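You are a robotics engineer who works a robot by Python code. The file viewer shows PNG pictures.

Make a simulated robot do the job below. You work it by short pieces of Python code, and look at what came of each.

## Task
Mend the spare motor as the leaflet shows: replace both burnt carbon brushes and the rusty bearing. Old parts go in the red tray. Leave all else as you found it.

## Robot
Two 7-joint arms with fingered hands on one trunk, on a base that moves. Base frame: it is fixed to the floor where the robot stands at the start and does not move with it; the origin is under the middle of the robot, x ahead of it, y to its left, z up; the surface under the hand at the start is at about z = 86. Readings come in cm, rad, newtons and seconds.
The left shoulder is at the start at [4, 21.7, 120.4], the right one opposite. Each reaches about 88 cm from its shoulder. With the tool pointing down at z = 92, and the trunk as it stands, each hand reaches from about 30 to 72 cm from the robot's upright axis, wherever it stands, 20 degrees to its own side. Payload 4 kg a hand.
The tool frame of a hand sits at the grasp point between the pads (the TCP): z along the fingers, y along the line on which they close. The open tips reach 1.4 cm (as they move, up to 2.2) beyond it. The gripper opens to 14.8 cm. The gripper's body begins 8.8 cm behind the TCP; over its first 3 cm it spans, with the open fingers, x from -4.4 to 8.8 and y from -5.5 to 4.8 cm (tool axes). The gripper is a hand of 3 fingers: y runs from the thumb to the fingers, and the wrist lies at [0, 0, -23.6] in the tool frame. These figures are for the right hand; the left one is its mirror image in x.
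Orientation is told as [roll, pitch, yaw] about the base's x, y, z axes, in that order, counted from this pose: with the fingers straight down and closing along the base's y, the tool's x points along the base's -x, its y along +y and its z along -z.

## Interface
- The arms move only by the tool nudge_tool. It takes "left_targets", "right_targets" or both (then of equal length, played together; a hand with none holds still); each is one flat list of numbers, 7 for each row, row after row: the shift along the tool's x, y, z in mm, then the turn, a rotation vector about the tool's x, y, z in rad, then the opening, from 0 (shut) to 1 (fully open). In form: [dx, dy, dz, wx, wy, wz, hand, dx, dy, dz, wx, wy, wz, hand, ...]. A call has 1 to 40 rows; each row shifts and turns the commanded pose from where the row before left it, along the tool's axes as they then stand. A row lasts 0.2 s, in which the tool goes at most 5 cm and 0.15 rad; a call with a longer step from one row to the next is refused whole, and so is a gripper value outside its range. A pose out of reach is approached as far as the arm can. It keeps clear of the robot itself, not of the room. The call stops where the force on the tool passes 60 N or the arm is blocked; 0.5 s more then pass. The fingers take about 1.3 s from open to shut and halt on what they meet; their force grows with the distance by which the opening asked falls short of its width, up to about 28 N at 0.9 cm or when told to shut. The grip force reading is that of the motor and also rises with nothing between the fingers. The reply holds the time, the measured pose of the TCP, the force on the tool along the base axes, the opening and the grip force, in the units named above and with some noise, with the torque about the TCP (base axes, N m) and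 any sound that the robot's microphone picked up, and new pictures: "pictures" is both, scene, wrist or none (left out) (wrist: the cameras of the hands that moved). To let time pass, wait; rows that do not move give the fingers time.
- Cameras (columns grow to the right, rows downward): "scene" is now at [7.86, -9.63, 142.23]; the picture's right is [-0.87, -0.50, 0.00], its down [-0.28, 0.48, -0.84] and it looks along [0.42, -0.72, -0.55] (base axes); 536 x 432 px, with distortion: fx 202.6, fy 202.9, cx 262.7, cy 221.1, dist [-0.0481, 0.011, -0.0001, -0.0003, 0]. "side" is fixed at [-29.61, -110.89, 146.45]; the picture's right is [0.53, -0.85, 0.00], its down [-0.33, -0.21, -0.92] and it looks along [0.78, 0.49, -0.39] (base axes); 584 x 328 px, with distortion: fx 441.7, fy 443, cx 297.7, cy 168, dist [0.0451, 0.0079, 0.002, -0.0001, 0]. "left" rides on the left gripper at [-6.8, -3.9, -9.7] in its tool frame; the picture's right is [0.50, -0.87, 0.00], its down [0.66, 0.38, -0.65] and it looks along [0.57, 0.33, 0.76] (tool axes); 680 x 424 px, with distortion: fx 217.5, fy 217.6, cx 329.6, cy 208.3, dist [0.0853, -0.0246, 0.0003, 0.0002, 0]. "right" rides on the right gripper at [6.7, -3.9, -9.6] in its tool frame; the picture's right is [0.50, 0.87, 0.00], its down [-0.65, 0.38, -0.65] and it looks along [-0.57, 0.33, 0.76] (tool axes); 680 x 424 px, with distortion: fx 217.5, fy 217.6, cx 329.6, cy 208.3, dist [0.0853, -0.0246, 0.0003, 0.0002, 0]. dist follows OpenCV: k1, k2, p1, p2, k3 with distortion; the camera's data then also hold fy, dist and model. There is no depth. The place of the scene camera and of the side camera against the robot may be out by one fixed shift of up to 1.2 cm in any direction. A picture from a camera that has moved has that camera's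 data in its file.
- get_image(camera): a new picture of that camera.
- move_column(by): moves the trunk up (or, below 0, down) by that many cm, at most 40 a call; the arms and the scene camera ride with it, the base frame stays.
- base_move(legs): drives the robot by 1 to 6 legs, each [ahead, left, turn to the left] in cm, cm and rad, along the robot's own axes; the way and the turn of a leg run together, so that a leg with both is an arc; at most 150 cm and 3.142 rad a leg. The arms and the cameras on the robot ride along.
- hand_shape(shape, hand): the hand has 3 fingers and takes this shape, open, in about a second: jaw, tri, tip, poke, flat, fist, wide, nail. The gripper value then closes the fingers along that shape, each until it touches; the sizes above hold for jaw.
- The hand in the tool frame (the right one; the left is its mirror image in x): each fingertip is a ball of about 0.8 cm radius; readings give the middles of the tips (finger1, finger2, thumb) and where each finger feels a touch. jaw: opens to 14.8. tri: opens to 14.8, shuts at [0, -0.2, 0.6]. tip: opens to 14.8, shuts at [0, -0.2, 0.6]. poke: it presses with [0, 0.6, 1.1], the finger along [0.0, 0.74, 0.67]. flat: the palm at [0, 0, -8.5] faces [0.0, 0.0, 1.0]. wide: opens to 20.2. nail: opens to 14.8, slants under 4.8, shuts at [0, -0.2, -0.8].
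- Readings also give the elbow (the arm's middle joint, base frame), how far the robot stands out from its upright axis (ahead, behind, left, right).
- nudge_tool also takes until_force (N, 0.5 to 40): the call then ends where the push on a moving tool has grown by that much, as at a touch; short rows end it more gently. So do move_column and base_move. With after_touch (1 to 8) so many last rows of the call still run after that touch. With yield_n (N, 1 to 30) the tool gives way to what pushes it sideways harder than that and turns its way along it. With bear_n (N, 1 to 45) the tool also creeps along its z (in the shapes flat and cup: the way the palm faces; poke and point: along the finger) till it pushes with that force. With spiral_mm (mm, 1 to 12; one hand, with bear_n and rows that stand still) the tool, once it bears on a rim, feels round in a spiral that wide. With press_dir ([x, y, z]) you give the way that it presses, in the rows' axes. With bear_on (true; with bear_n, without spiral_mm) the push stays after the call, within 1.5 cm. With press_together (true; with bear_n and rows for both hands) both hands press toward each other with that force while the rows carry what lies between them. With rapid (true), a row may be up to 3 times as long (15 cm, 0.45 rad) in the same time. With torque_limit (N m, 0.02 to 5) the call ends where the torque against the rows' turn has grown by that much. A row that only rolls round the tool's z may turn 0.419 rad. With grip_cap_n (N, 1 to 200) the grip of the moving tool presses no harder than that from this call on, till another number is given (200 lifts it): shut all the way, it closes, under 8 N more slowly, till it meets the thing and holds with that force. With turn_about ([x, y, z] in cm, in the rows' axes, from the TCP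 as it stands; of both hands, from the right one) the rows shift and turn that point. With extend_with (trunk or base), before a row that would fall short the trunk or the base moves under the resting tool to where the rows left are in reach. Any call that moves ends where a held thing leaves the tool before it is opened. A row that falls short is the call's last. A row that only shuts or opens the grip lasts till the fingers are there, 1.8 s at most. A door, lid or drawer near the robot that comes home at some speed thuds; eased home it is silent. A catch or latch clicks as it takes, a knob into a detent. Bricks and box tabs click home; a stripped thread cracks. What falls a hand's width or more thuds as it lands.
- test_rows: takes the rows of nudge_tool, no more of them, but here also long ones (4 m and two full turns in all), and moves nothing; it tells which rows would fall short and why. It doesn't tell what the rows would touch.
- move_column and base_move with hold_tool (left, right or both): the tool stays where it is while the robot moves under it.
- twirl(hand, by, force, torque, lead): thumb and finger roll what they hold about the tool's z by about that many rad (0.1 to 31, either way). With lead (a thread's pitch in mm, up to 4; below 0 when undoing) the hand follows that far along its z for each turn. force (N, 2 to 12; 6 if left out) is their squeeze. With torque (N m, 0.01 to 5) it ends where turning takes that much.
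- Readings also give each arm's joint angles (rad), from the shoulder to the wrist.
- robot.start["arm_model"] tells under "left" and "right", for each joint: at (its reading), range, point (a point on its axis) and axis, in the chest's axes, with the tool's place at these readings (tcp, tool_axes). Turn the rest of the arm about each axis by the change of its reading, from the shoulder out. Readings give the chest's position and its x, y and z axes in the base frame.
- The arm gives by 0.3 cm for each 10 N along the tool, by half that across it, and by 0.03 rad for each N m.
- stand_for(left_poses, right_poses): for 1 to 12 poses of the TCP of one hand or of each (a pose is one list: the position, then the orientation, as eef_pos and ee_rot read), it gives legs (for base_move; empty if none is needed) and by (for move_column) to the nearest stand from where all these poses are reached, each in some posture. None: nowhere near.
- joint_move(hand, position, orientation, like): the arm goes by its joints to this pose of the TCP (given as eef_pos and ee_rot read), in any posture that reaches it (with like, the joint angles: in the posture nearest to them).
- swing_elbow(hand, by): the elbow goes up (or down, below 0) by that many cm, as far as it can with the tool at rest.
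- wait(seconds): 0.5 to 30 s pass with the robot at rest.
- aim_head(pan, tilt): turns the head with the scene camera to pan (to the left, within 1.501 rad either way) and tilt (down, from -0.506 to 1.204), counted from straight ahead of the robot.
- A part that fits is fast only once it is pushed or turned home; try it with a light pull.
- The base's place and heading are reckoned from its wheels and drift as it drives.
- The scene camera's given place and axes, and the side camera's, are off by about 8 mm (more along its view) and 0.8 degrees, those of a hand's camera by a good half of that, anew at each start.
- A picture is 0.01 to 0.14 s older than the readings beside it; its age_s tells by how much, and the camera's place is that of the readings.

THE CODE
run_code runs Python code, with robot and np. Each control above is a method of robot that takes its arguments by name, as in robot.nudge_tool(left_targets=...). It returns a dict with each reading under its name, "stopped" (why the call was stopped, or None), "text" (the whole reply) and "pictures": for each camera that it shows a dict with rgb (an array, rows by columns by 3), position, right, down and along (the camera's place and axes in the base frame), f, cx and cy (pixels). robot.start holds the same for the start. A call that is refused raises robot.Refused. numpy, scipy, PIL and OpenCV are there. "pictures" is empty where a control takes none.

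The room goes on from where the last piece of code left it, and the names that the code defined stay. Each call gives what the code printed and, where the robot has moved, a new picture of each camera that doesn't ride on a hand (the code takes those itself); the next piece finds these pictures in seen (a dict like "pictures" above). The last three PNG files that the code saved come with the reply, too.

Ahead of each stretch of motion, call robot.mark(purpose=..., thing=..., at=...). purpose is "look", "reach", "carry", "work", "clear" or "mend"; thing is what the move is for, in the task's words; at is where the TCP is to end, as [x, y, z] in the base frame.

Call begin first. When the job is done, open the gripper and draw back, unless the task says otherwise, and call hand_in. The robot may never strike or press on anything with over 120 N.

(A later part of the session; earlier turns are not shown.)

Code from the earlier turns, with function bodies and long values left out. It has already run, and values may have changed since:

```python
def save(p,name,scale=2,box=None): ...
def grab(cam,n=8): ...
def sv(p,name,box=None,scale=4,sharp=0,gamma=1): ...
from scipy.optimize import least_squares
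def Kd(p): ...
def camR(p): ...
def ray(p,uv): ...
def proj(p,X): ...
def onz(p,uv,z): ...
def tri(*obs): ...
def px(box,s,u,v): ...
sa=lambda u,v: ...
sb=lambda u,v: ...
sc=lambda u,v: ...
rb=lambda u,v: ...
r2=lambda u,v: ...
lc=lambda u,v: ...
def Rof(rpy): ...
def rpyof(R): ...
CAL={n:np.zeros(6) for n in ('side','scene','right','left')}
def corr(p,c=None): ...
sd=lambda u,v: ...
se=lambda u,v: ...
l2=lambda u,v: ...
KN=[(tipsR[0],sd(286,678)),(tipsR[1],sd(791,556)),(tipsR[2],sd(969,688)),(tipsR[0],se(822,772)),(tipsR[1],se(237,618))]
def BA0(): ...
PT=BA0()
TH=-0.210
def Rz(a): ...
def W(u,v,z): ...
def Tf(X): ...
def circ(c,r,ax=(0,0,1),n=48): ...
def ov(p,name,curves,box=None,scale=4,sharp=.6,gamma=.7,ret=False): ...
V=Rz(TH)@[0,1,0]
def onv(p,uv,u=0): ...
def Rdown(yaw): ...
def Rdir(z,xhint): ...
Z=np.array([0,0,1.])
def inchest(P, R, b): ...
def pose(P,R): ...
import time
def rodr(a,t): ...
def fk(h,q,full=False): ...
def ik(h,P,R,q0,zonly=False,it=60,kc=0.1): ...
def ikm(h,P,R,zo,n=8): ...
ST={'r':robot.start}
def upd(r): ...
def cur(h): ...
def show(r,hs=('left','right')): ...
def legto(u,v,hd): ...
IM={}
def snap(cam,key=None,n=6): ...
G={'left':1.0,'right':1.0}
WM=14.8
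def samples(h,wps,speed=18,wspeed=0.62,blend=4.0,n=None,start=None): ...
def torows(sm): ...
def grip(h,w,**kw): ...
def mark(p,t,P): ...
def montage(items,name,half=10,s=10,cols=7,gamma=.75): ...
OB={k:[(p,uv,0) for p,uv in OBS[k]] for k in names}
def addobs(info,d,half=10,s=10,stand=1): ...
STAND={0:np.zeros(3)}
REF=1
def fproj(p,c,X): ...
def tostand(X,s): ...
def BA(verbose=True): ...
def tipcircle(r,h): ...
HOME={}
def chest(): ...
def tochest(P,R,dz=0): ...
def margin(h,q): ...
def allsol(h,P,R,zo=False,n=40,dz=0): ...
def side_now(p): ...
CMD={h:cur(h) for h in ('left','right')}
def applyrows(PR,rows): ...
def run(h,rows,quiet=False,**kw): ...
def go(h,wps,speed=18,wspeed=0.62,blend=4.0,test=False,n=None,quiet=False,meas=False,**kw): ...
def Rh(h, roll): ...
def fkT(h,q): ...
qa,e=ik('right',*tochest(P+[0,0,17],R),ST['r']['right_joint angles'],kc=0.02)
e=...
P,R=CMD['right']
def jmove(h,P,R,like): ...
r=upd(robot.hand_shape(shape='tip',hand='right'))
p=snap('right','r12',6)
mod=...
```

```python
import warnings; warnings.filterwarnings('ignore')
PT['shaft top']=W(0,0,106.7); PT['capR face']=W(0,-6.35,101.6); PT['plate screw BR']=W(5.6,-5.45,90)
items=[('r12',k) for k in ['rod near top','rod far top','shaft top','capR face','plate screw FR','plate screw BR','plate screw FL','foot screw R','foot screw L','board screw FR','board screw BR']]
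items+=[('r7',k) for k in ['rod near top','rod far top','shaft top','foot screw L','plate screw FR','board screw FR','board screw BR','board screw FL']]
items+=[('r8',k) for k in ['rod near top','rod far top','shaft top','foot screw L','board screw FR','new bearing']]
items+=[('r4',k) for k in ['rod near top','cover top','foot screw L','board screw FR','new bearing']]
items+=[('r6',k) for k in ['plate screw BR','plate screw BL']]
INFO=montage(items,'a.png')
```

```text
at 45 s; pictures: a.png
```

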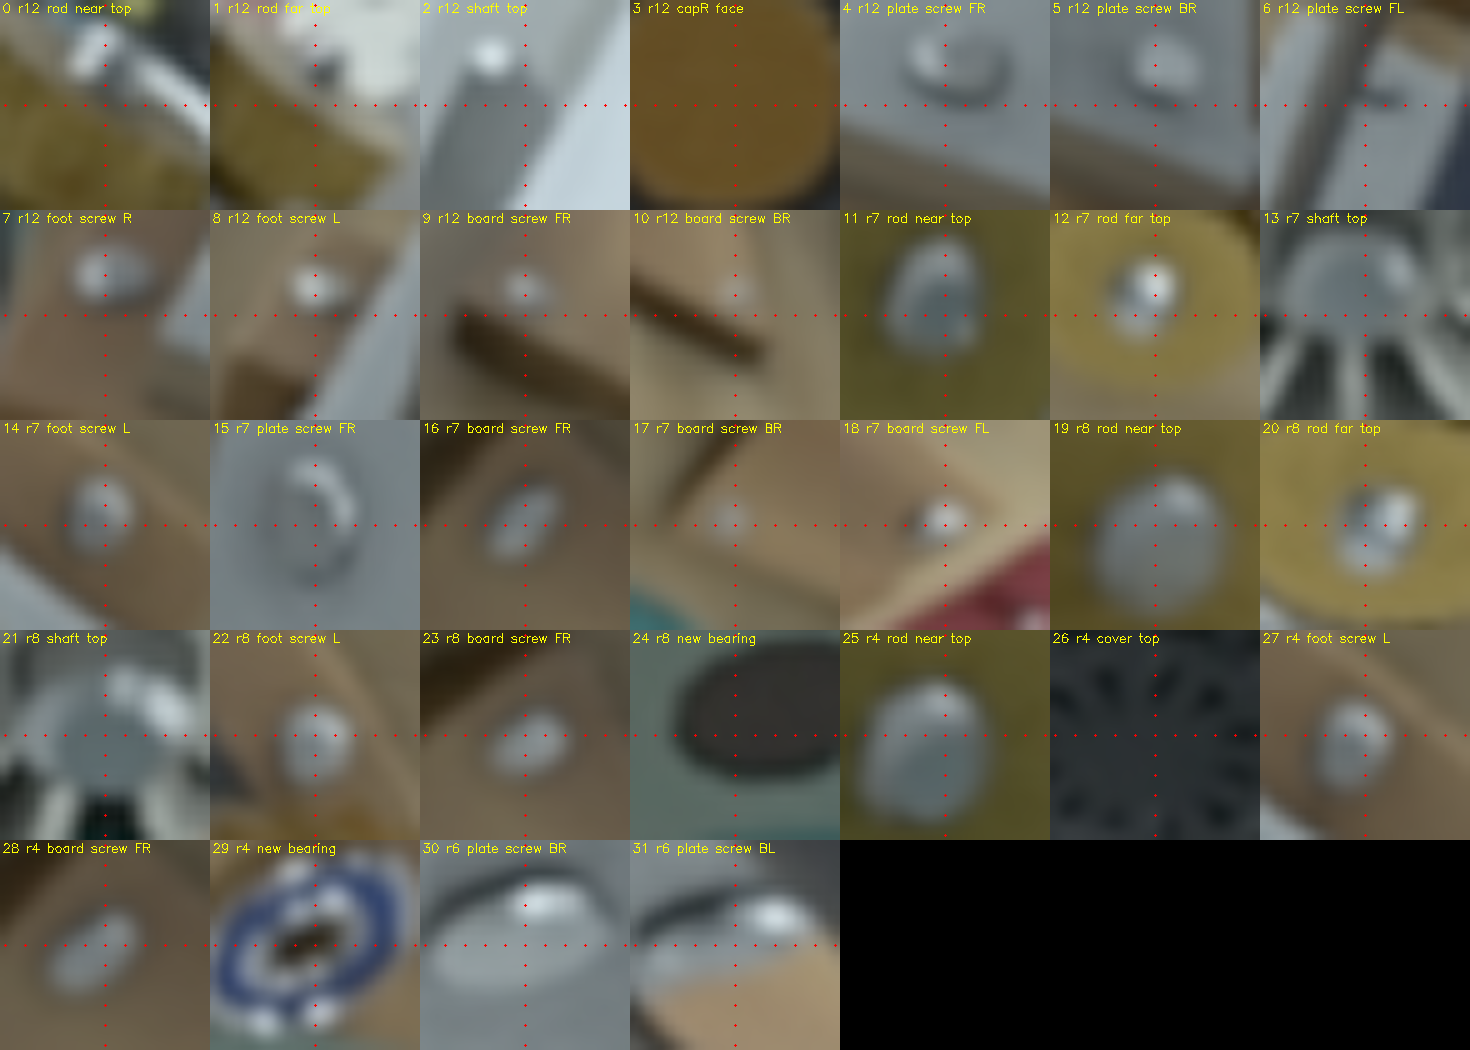

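```python
addobs(INFO,{0:(113,48),2:(105,70),4:(118,62),5:(115,66),7:(111,62),8:(108,76),9:(106,78),10:(105,80),11:(98,103),12:(88,101),13:(92,92),14:(100,100),15:(97,105),16:(103,103),17:(97,102),18:(98,103),19:(110,133),20:(112,125),21:(108,110),22:(105,118),23:(108,116),25:(88,138),26:(80,127),27:(92,120),28:(92,115),29:(98,107),30:(100,105)})
OB['capR face']=[(IM['r12'],px((230,60),6,594,555),1),(*sa(695,487),0),(IM['s6'],px((235,150),12,743,720),0)]
AX=W(-0.04,0.02,0)
EXTRA=[lambda c,d:np.r_[(d['shaft top']-AX)[:2]/.05,(d['cover top']-AX)[:2]/.05,((d['rod near top']+d['rod far top'])/2-AX)[:2]/.05,(d['plate screw BR'][2]-d['plate screw FR'][2])/.04]]
BA()
for a,b in (('rod near top','rod far top'),('board screw FR','board screw BR'),('plate screw FR','plate screw BR')): d=Tf(PT[b])-Tf(PT[a]); print(a,np.degrees(np.arctan2(d[1],d[0])),np.linalg.norm(d))
for a,b in (('board screw FR','board screw FL'),('plate screw FR','plate screw FL'),('foot screw R','foot screw L')): d=Tf(PT[b])-Tf(PT[a]); print(a,np.degrees(np.arctan2(d[1],d[0]))-90,np.linalg.norm(d))
```

```text
side [0.48 0.59 1.06] [ 0.07 -0.32 -0.35]
scene [ 0.76  0.86 -0.57] [-0.13 -0.25 -0.62]
right [ 0.11 -0.13 -1.17] [-0.21 -0.17  0.31]
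left [-0.02  0.21 -0.68] [ 0.07  0.03 -0.69]
stand 0 [ 0.3  -0.09] -0.0026122507750595716
cost 70.1488873755155
cover top [ -0.02   0.02 107.47] [0.1 0.1 0.5 2.8 0.5 1.1]
rod near top [ -5.75  -0.01 105.15] [0.4 0.3 0.5 0.5 0.4 0.1 0.5 0.2 1.3 0.8 1.8]
plate screw FL [-5.63  5.37 90.35] [0.1 0.5 0.1 0.3 0.5]
plate screw FR [-5.63 -5.4  90.36] [0.6 0.1 0.6 0.5 0.7 0.3 0.2 0.5]
plate screw BL [ 5.59  5.51 90.35] [0.2 0.4 0.9]
foot screw L [-7.81  5.05 89.13] [0.4 0.4 0.3 0.3 0.2 0.  0.5 0.8 0.8 1.3]
board screw FR [-10.9   16.    87.31] [0.1 0.4 0.4 0.1 0.4 0.5 0.4 0.4 0.4 0.9 1.2]
board screw FL [-10.97  47.82  87.3 ] [0.6 0.4 0.4 0.1 0.7 0.2 0.4 0.3]
board screw BR [21.   15.96 87.3 ] [0.2 0.5 0.3 0.2 0.5]
new bearing [-3.28 23.41 88.13] [0.2 0.2 0.4 0.4 0.7 0.2 0.2 0.3]
block hole [16.34 43.34 91.72] [0.1 0.2 0.6 0.3]
brush1 top [-8.44 44.8  91.66] [0.2 0.5 0.2]
brush2 top [-8.46 39.79 91.5 ] [0.4 0.6 0.1]
big peg [-8.5  33.29 88.21] [0.9 0.1 0.1 1.2]
table FL [-14.72  51.7   85.73] [0.2 0.4 1. ]
rod far top [  5.55   0.04 105.15] [0.1 0.2 1.7 1. ]
foot screw R [-7.86 -4.95 89.13] [0.3 0.4 0.1 0.2]
shaft top [ -0.08   0.01 106.94] [0.4 1.4 0.8]
plate screw BR [ 5.5  -5.51 90.34] [1.3 0.6]
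capR face [ -0.04  -6.43 101.66] [0.  0.6 0.3]
rod near top 0.2690484709247231 11.3064875272452
board screw FR -0.058439445537751225 31.90128107853987
plate screw FR -0.5464374565295139 11.128545086039349
board screw FR 0.12355865007627642 31.82907993182539
plate screw FR -0.024223261602813295 10.773906357780456
foot screw R -0.26476552740111003 9.997868499707392
at 45 s; pictures: none, as the robot has not moved
```

```python
def BAtest(cam='right'):
    ks=[k for k in OB if len(OB[k])>1]; cams=list(CAL); ss=list(STAND); n0=24+3*len(ss)+4
    def f(x):
        c={n:x[6*i:6*i+6] for i,n in enumerate(cams)}; S={s:x[24+3*i:27+3*i] for i,s in enumerate(ss)}; X=x[n0:].reshape(-1,3); r=[]; e4=x[n0-4:n0]
        for n in cams:
            s=(0.9,0.012) if n in('side','scene') else (0.3,0.006)
            r+=list(c[n][:3]/np.array([1,1,2])/s[0])+list(c[n][3:]/s[1])
        r+=list(e4/[.02,3,3,.02])
        for s in ss: r+=list(S[s]/[.5,.5,.008])
        for k,Xk in zip(ks,X):
            for p,uv,s in OB[k]:
                q=fproj(p,c[p['cam']],Xk if s==REF else tostand(Xk,S[s]))
                if p['cam']==cam:
                    cc=np.array([p['cx'],p['cy']]); d=q-cc; q=cc+d*(1+e4[0]+e4[3]*(d@d)/p['f']**2)+e4[1:3]
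                r+=list((q-uv)/0.5)
        for Xk,(p,uv) in KN: r+=list((fproj(p,c[p['cam']],Xk)-uv)/1.0)
        d=dict(zip(ks,X))
        for a,b in (('board screw FR','board screw FL'),('board screw FR','board screw BR'),('plate screw FL','plate screw FR'),('plate screw FL','plate screw BL'),('rod near top','rod far top'),('foot screw L','foot screw R')): r.append((d[a][2]-d[b][2])/.04)
        for e in EXTRA: r+=list(e(c,d))
        return np.array(r)
    x0=np.r_[np.concatenate([CAL[n] for n in cams]),np.concatenate([STAND[s] for s in ss]),np.zeros(4),np.concatenate([PT[k] for k in ks])]
    s=least_squares(f,x0,loss='soft_l1',x_scale='jac',max_nfev=25)
    for i,n in enumerate(cams): c=s.x[6*i:6*i+6]; print(n,c[:3],np.degrees(c[3:]))
    print('cost',s.cost,'intr',s.x[n0-4:n0]*[100,1,1,100])
    for k,X in zip(ks,s.x[n0:].reshape(-1,3)): print(k,Tf(X))
BAtest()
```

```text
side [0.42 0.52 1.22] [ 0.03 -0.31 -0.35]
scene [ 0.83  0.78 -0.49] [-0.21 -0.32 -0.62]
right [ 0.1  -0.1  -1.32] [-0.24 -0.09  0.33]
left [-0.02  0.18 -0.67] [ 0.08  0.03 -0.63]
cost 65.18493245052971 intr [0.65 0.25 0.41 0.08]
cover top [ -0.03   0.02 107.49]
rod near top [ -5.77  -0.02 105.16]
plate screw FL [-5.62  5.37 90.36]
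plate screw FR [-5.63 -5.38 90.36]
plate screw BL [ 5.55  5.52 90.36]
foot screw L [-7.8   5.05 89.15]
board screw FR [-10.88  15.98  87.31]
board screw FL [-10.93  47.76  87.3 ]
board screw BR [20.94 15.94 87.31]
new bearing [-3.27 23.37 88.13]
block hole [16.36 43.27 91.7 ]
brush1 top [-8.41 44.72 91.66]
brush2 top [-8.44 39.72 91.51]
big peg [-8.48 33.22 88.22]
table FL [-14.68  51.62  85.73]
rod far top [  5.55   0.03 105.15]
foot screw R [-7.85 -4.95 89.15]
shaft top [ -0.07   0.   106.96]
plate screw BR [ 5.48 -5.45 90.35]
capR face [ -0.04  -6.43 101.66]
at 45 s; pictures: none, as the robot has not moved
```

```python
M0=W(-0.05,0.01,0)
R=Rh('right',0)
go('right',[(W(0,-9.0,101.66),R,4.6),(W(0,-6.2,101.66),R,4.4)],speed=8,blend=1)
print(ST['r']['right_fingertips'])
r=grip('right',0,grip_cap_n=8); tc=tipcircle(r,'right'); print(r['right_fingertips'],tc)
P,R_=cur('right'); print('centre',Tf(P+R_@tc[0]))
p=snap('right','r13',4)
mod=[circ(W(0,-6.35,101.66),1.47,V),circ(W(0,-4.5,101.66),1.47,V)]
ov(corr(p),'a.png',mod,(200,90,460,310),5)
```

```text
t 47.3 stopped None
  right T [  0.05  -6.2  101.78] z-axis [-0.001, 1.0, -0.001] x-axis [0.001, 0.001, 1.0] F [ 0.57 -0.29 -0.2 ] M [-0.02 -0.02  0.03] w 4.8 g 0.9 q [ 1.1   1.13 -1.47  1.27 -0.57  1.72  2.24]
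  > right joints allow a turn about the tool's z of: [0.873, -5.585]
   meas-cmd [0.05 0.   0.12] [-0.7   0.98  0.8 ]
[[2.55, 1.5, 0.61], [-2.7, 1.56, 0.56], [-0.02, -3.44, 0.66]]
t 49.0 stopped None
  right T [  0.1   -6.18 101.79] z-axis [0.001, 1.0, 0.003] x-axis [-0.004, -0.003, 1.0] F [ 1.41  0.1  -0.6 ] M [ 0.03  0.02 -0.06] w 2.8 g 5.3 q [ 1.1   1.13 -1.47  1.27 -0.57  1.72  2.24]
  > right joints allow a turn about the tool's z of: [0.873, -5.585]
   right_touch [[1.29, 0.56, 0.59], [-1.5, 0.76, 0.55], [-0.08, -1.66, 0.52]]
   meas-cmd [0.1  0.02 0.13] [ 2.7  -3.97 -1.2 ]
[[1.67, 1.02, 0.57], [-1.87, 1.11, 0.59], [0.0, -2.18, 0.52]] (array([-0.13, -0.08,  0.56]), np.float64(2.1070583084571455))
centre [  0.02  -5.61 101.66]
at 49 s; pictures: scene, side, a.png
```

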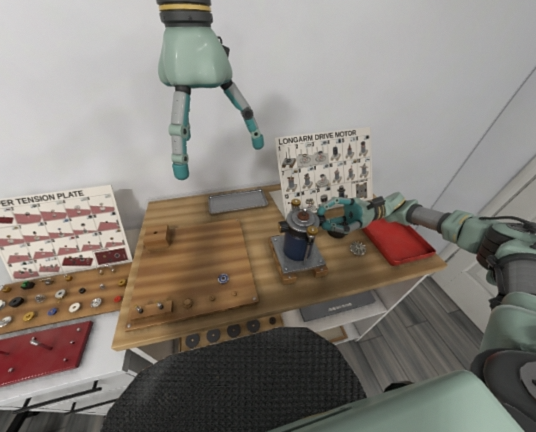

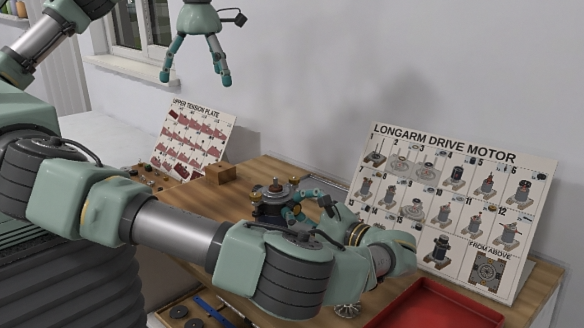

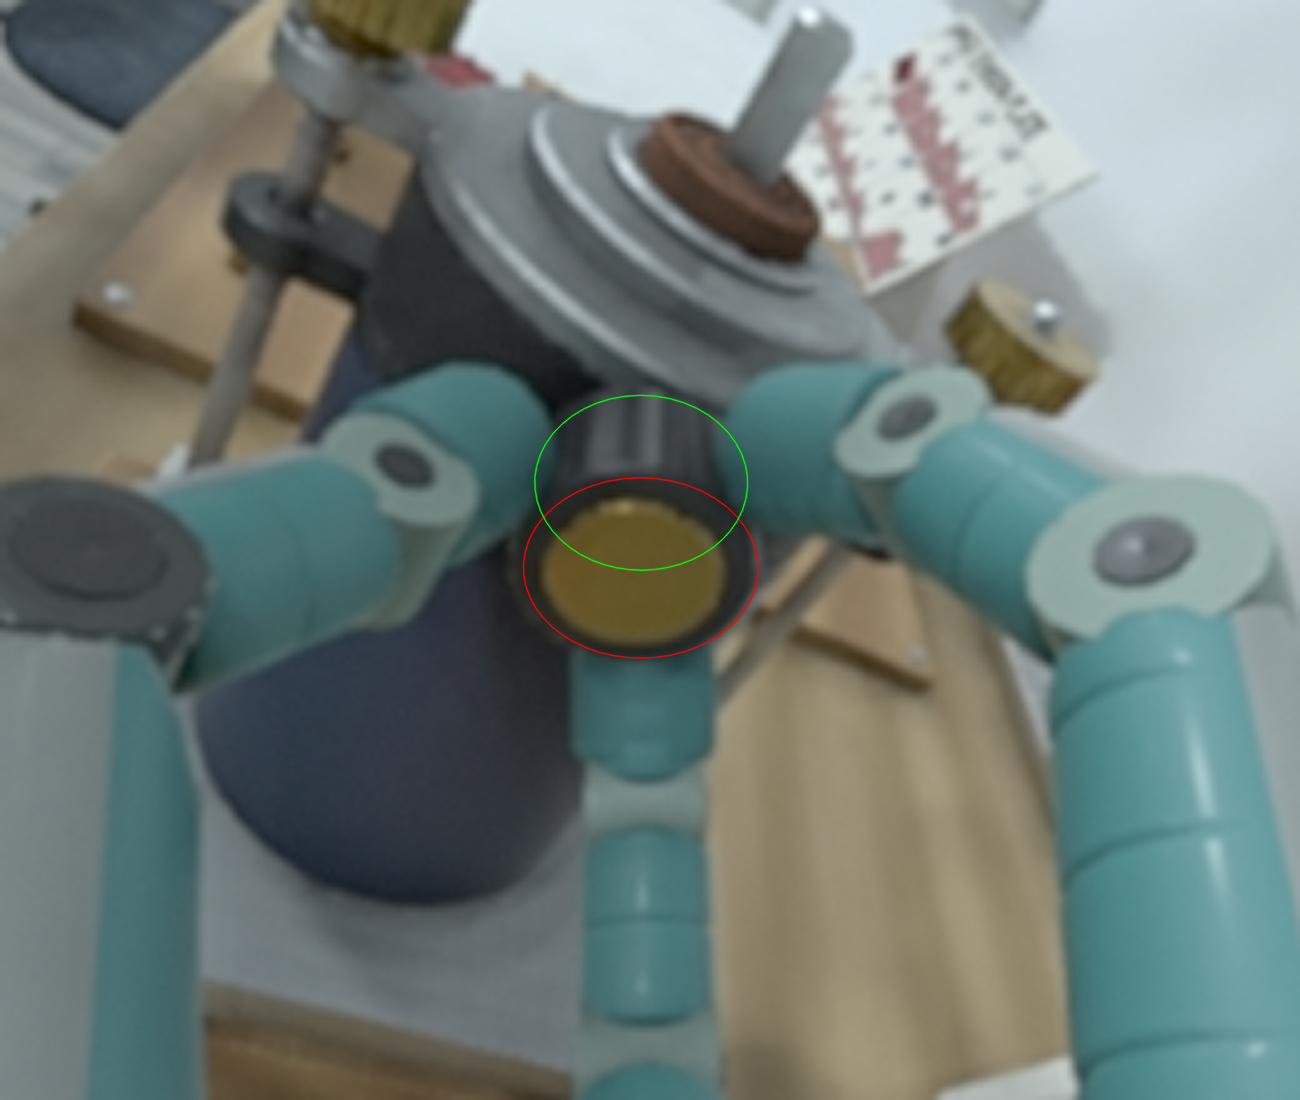

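```python
HOME['capR']=(cur('right'),tc)
mark('work','right brush cap',W(0,-7,101.66))
def tw(h,**kw):
    r=upd(robot.twirl(hand=h,**kw)); CMD[h]=cur(h); G[h]=r[h+'_gripper_width']/WM; show(r,[h]); print('   ',r[h+'_fingertips'],{k:v for k,v in r.items() if 'roll' in k or 'twirl' in k}); return r
r=tw('right',by=-6.3,lead=-1.5,force=8)
p=snap('right','r14',4)
ov(corr(p),'a.png',mod,(200,90,460,310),5)
```

```text
t 83.4 stopped None
  right T [  0.07  -6.24 101.81] z-axis [-0.003, 1.0, -0.001] x-axis [-0.008, 0.001, 1.0] F [-0.17 -0.14 -0.4 ] M [ 0.03 -0.01  0.03] w 3.8 g 0.1 q [ 1.01  1.12 -1.3   1.26 -0.65  1.73  2.29]
  > fingers rolled: -6.301
  > strokes: 4
    [[2.29, 1.3, 0.55], [-2.28, 1.39, 0.57], [-0.04, -2.7, 0.61]] {'fingers rolled': -6.301}
at 83 s; pictures: scene, side, a.png
```

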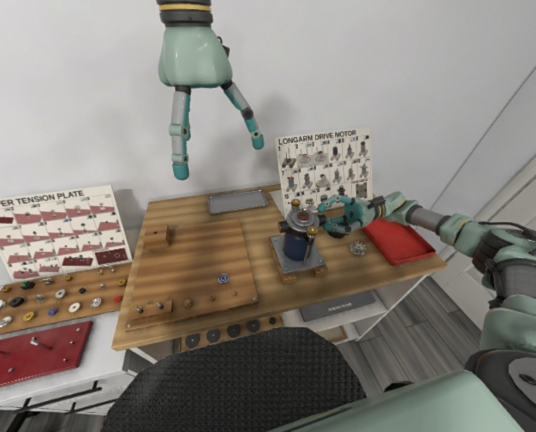

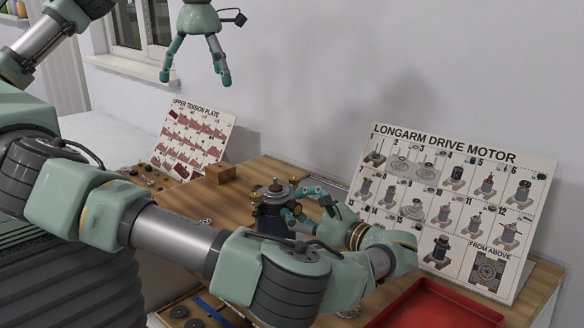

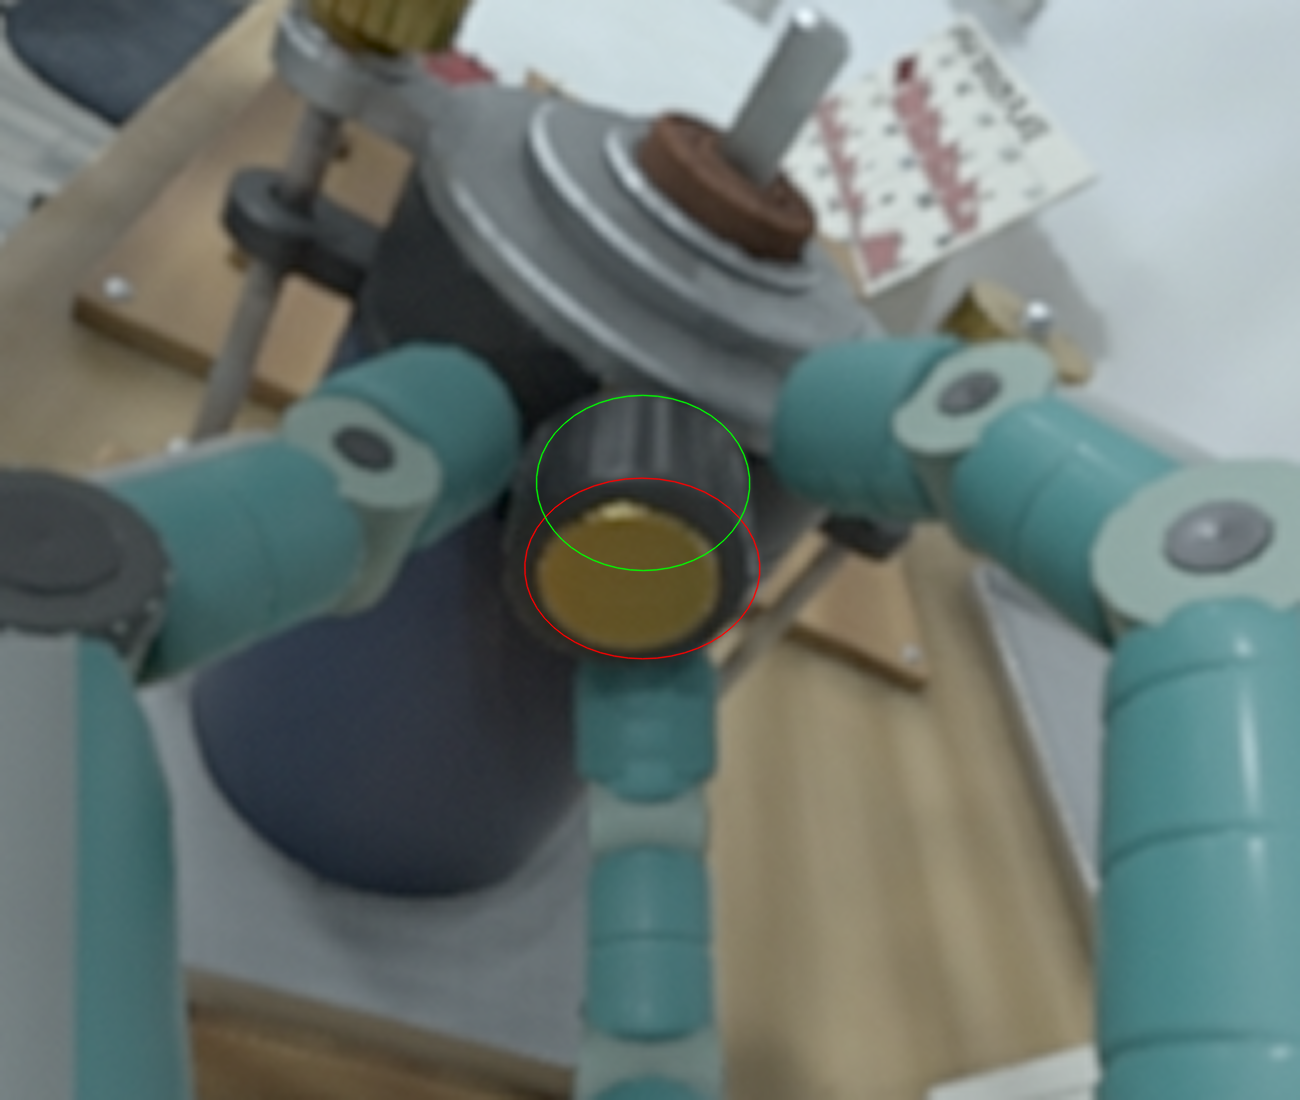

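```python
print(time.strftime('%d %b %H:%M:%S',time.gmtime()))
r=tw('right',by=-19,lead=-1.5,force=8)
p=snap('right','r15',4)
ov(corr(p),'a.png',mod,(200,90,460,310),5)
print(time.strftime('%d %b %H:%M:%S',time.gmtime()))
```

```text
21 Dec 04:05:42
t 107.2 stopped it has come off its thread and is still held
  right T [ -0.    -7.11 101.59] z-axis [0.002, 1.0, 0.0] x-axis [0.861, -0.002, 0.509] F [-0.63  0.07 -1.5 ] M [-0.02  0.01  0.02] w 2.77 g 5.2 q [ 0.57  0.92 -0.41  1.24 -1.22  1.95 -2.69]
  > fingers rolled: -8.378
  > strokes: 3
  > stopped: it has come off its thread and is still held
   right_touch [[1.43, 0.66, 0.49], [-1.28, 0.67, 0.57], [-0.01, -1.59, 0.51]]
    [[1.89, 1.06, 0.46], [-1.71, 1.02, 0.47], [0.02, -2.19, 0.59]] {'fingers rolled': -8.378}
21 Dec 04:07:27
at 107 s; pictures: scene, side, a.png
```

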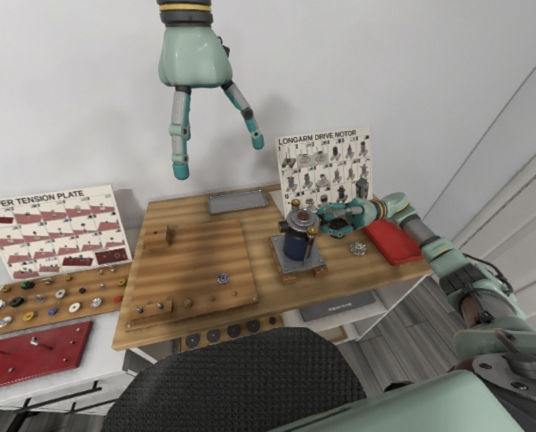

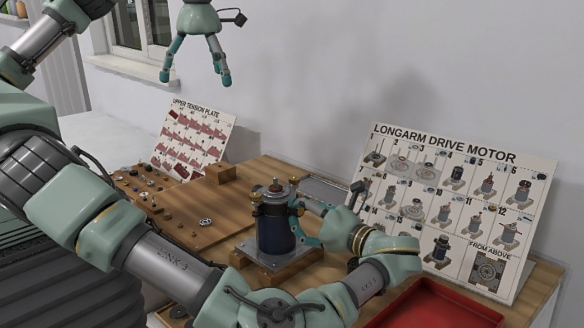

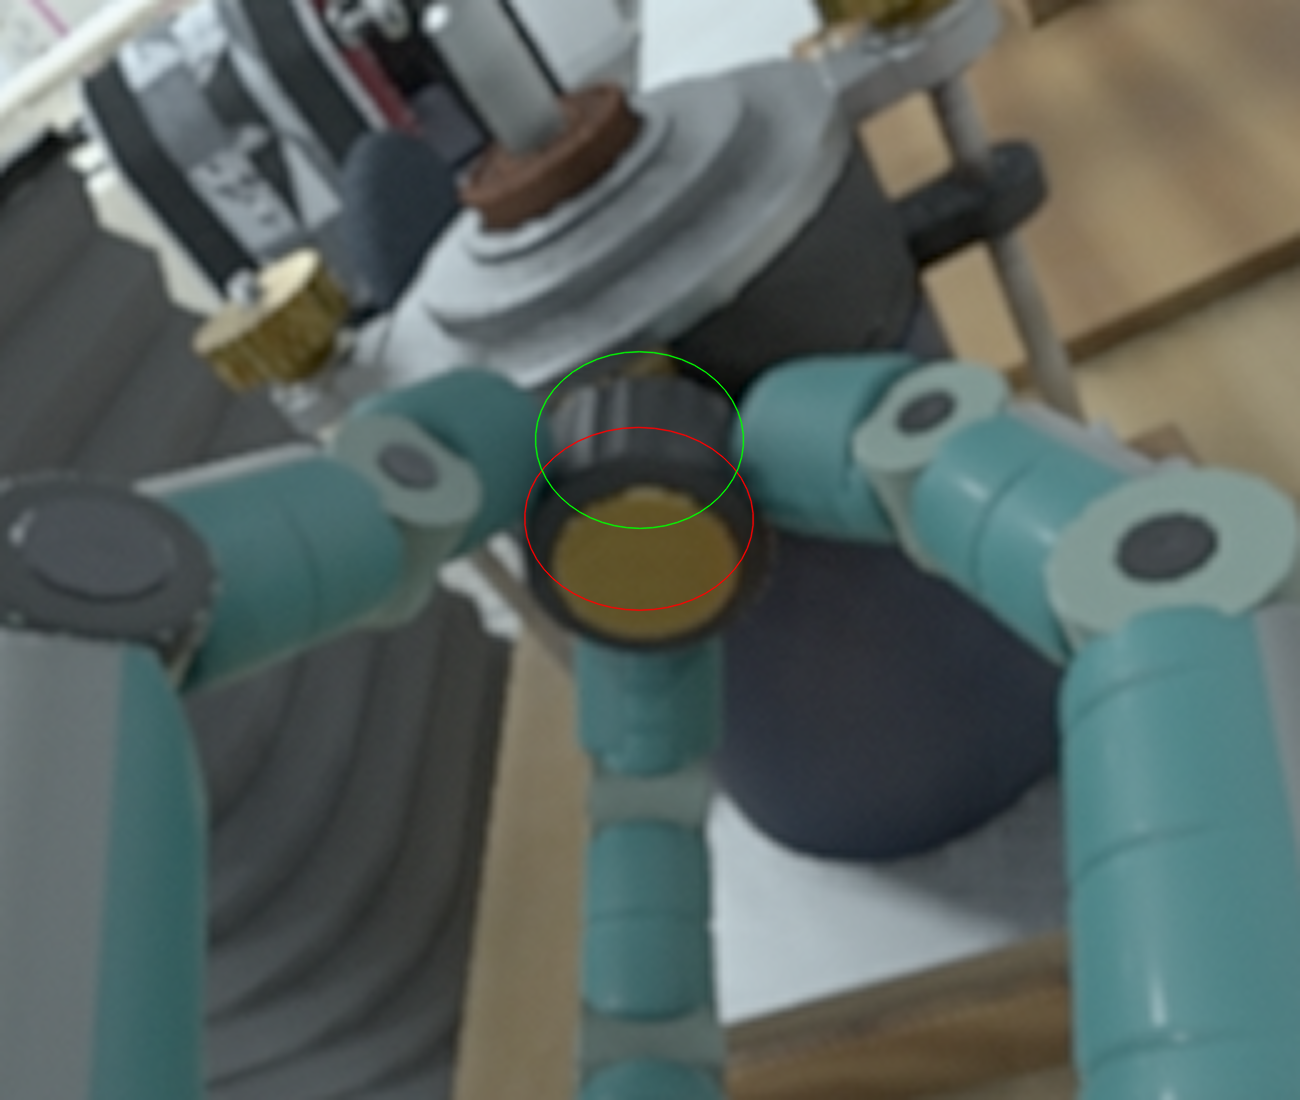

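```python
G['right']=0.0
HOME['capR_off']=(cur('right'),tipcircle(ST['r'],'right'))
print(Tf(ST['r']['right_elbow']))
P,R=CMD['right']
mark('carry','right brush cap',W(-9.5,-16.5,87.8))
r=go('right',[(P-V*4.5,R)],speed=5,grip_cap_n=10); print(r['right_fingertips'])
p=snap('right','r16',6); s=snap('side','s16',6); c=snap('scene','c16',6)
ov(corr(p),'a.png',[],(250,90,410,250),8); sv(s,'b.png',(250,165,350,245),12,.6,.7); sv(c,'c.png',(280,190,360,250),14,.6,.7)
```

```text
[-28.39 -27.   102.14]
t 108.7 stopped None
  right T [  0.   -11.49 101.69] z-axis [0.003, 1.0, 0.0] x-axis [0.862, -0.003, 0.507] F [0.15 0.75 0.2 ] M [-0.01 -0.01 -0.02] w 2.73 g 7.3 q [ 0.65  0.96 -0.48  1.06 -1.29  2.15 -2.88]
  > right joints allow a turn about the tool's z of: [6.109, 0.0]
   right_touch [[1.37, 0.71, 0.51], [-1.36, 0.53, 0.54], [0.05, -1.55, 0.67]]
   meas-cmd [0.   0.11 0.1 ] [ 0.01  2.   -1.  ]
[[1.88, 1.13, 0.48], [-1.76, 1.05, 0.62], [0.02, -2.19, 0.59]]
at 109 s; pictures: scene, side, a.png, b.png, c.png
```

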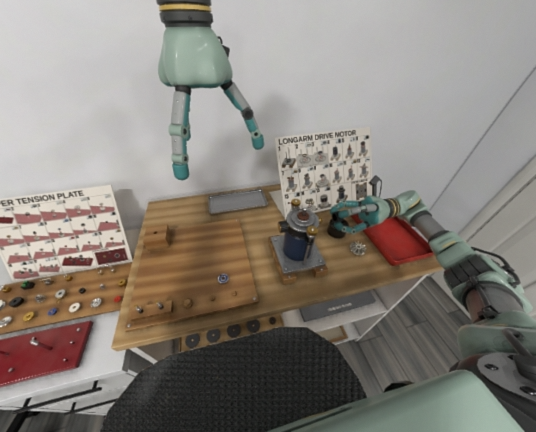

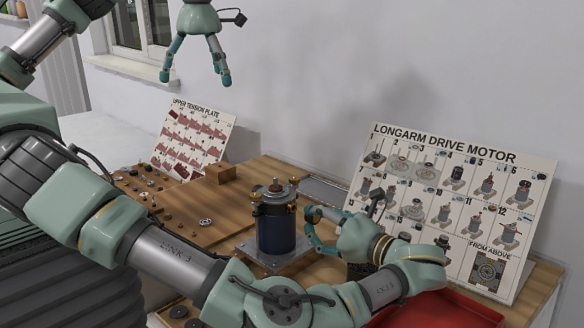

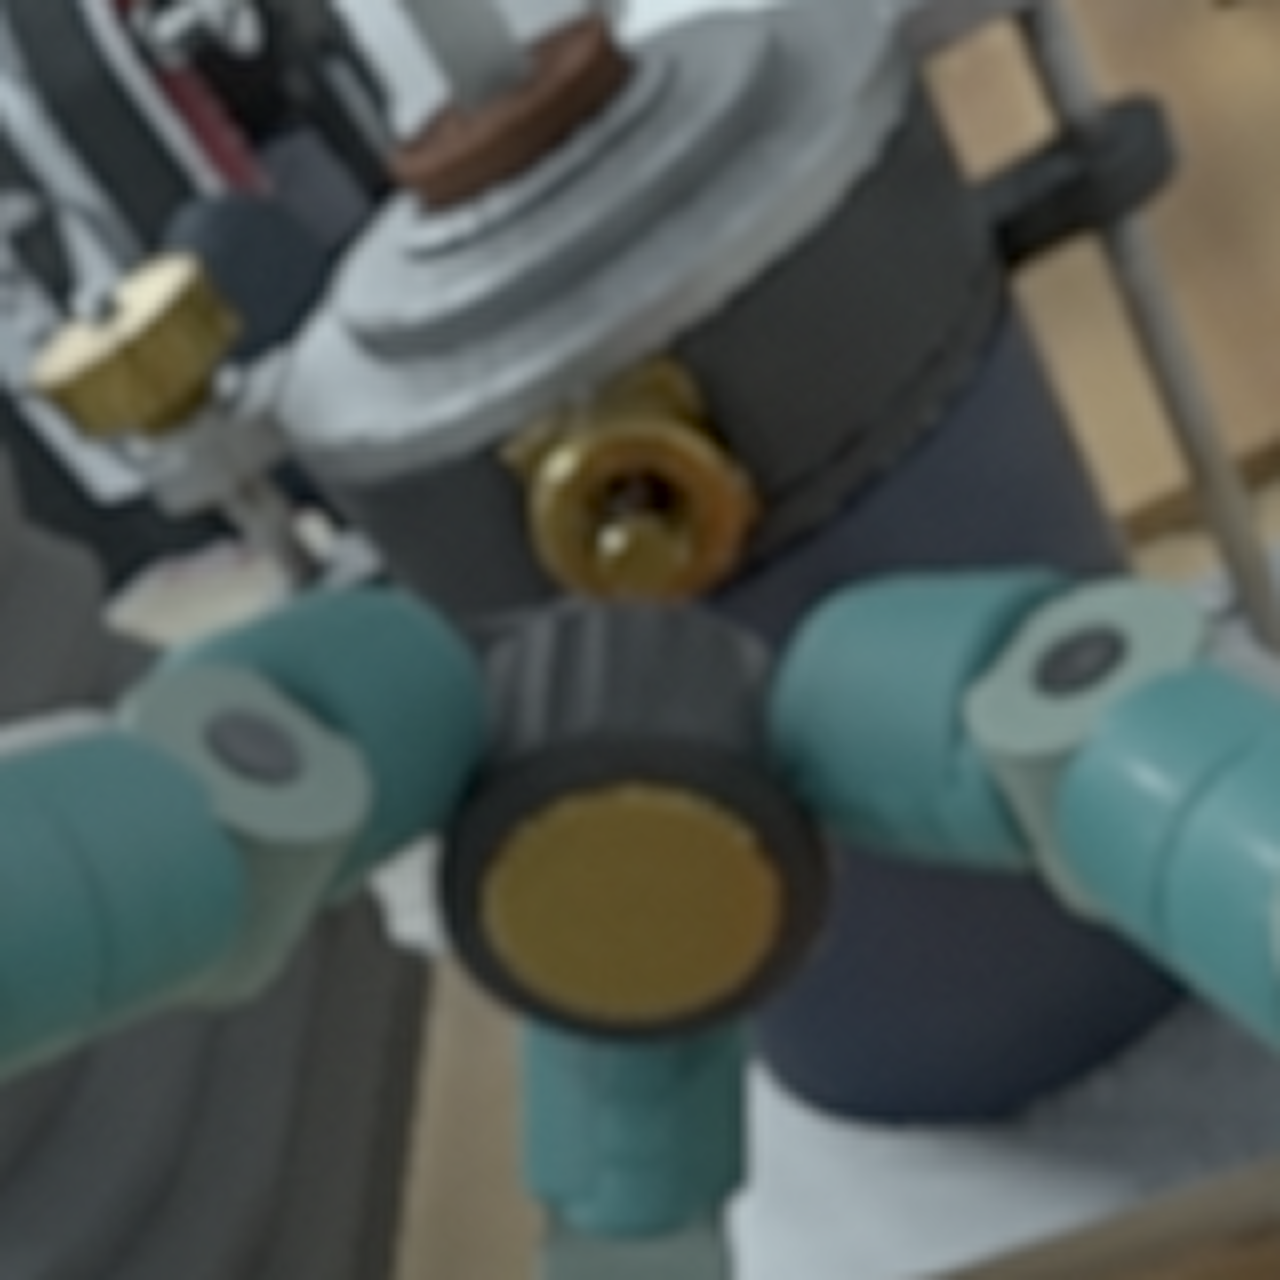

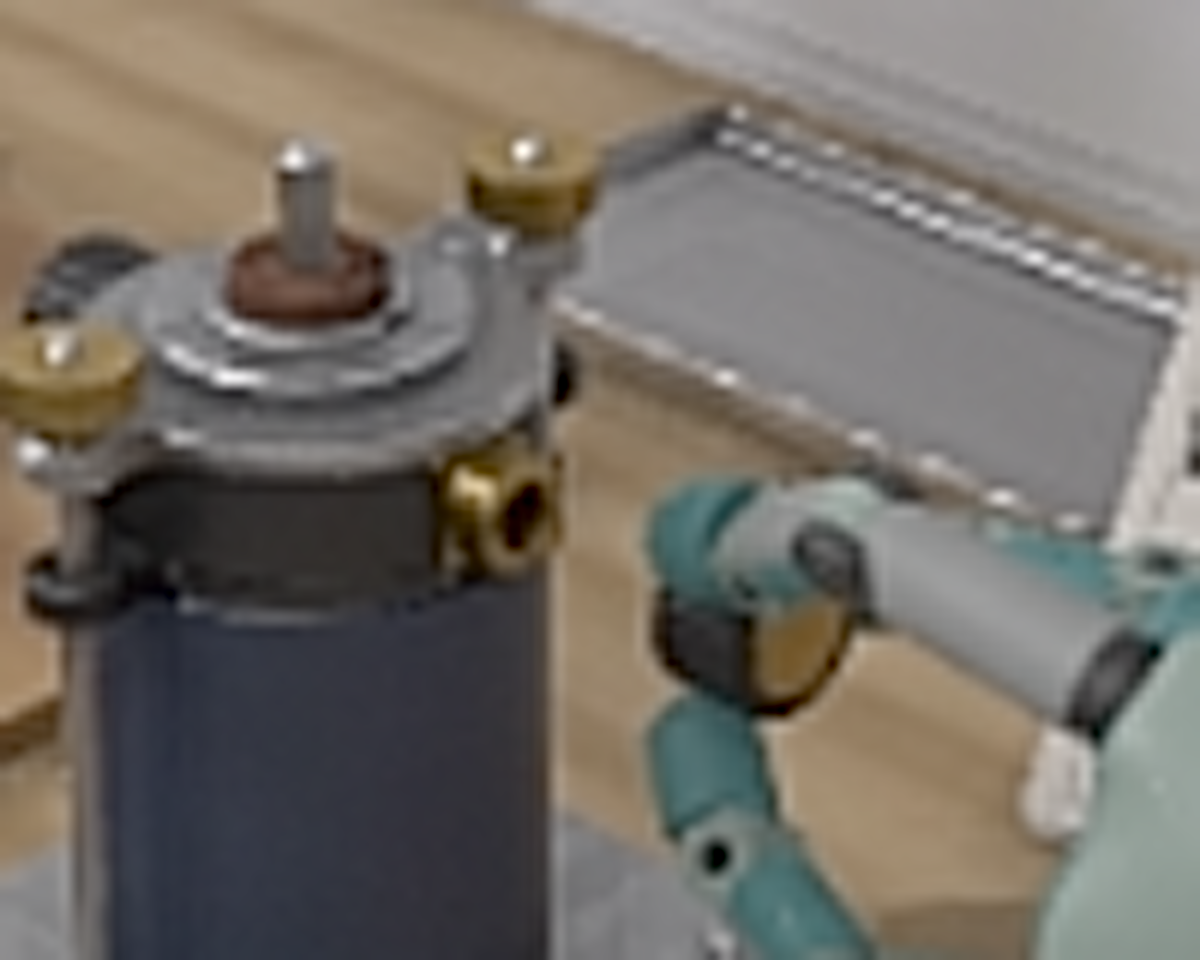

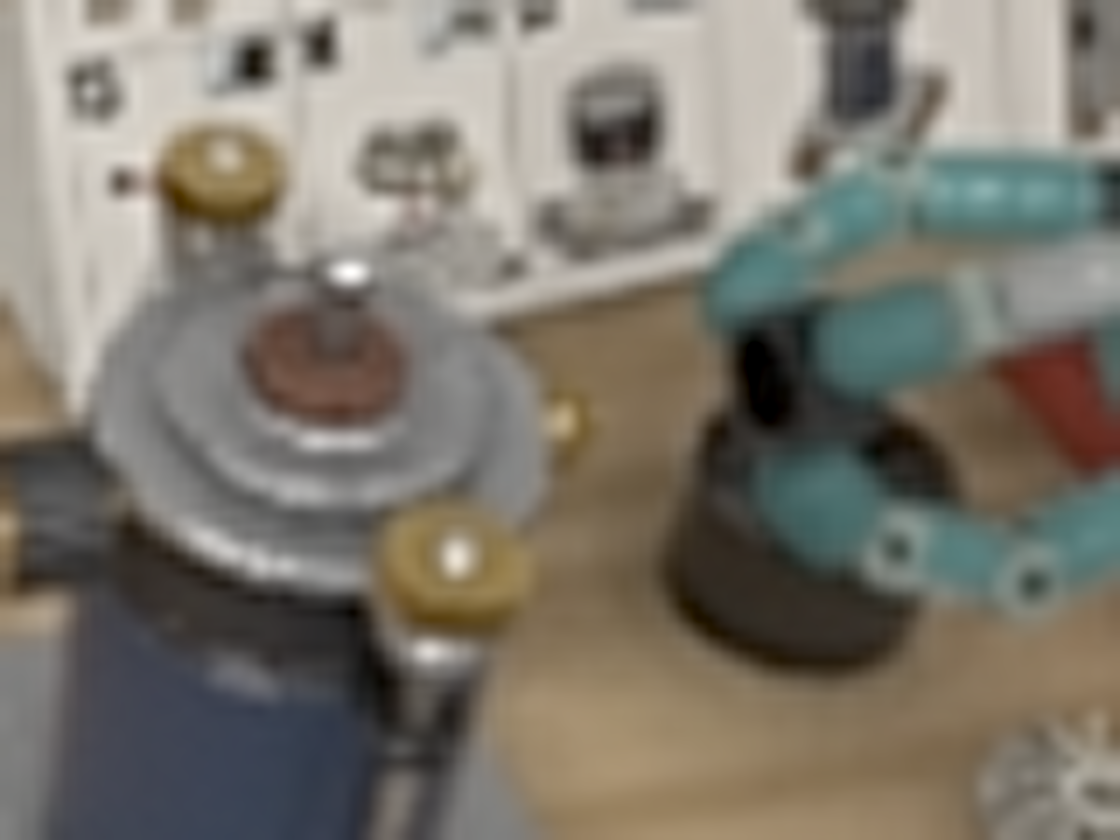

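```python
def online(p,uv,A,D):
    o,d=ray(p,uv); w=A-o; a=D@D;b=D@d;c=d@d; t=(b*(d@w)-c*(D@w))/(a*c-b*b); X=A+t*D; dist=np.linalg.norm(X-o)
    return X,np.linalg.norm(np.cross(X-o,d)),(X-o)@p['along']/p['f']
q=corr(IM['r16']); A0=W(0.02,0,101.66)
for nm,uv in dict(face=(642,517),hole=(640,508),disc=(640,556),capface=(633,902)).items():
    X,e,sc_=online(q,px((250,90),8,*uv),A0,V); print(nm,Tf(X),e,sc_*10/8,'mm per zoom px')
qs=side_now(IM['s16'])
for nm,uv in dict(hole=(522,513),disc=(556,530)).items():
    X,e,sc_=online(qs,px((250,165),12,*uv),A0,V); print(nm,Tf(X),e)
mod=[circ(W(0,-5.1,101.66),1.1,V),circ(W(0,-5.1,101.66),.45,V),circ(W(0,-6.1,101.66),.43,V)]
ov(q,'a.png',mod,(300,125,360,175),20); ov(q,'b.png',[],(300,125,360,175),20); ov(qs,'c.png',mod,(278,192,310,220),30)
```

```text
face [  0.02  -5.33 101.66] 0.025585138130625323 0.10480002398171707 mm per zoom px
hole [  0.02  -5.13 101.66] 0.04591848982016357 0.10567162419605072 mm per zoom px
disc [  0.02  -6.16 101.66] 0.04861349345100273 0.10118132609671608 mm per zoom px
capface [  0.02 -11.66 101.66] 0.11716114596135066 0.07728832248838306 mm per zoom px
hole [  0.02  -5.37 101.66] 0.04141706802560476
disc [  0.02  -6.21 101.66] 0.02727861598357627
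at 109 s; pictures: a.png, b.png, c.png
```

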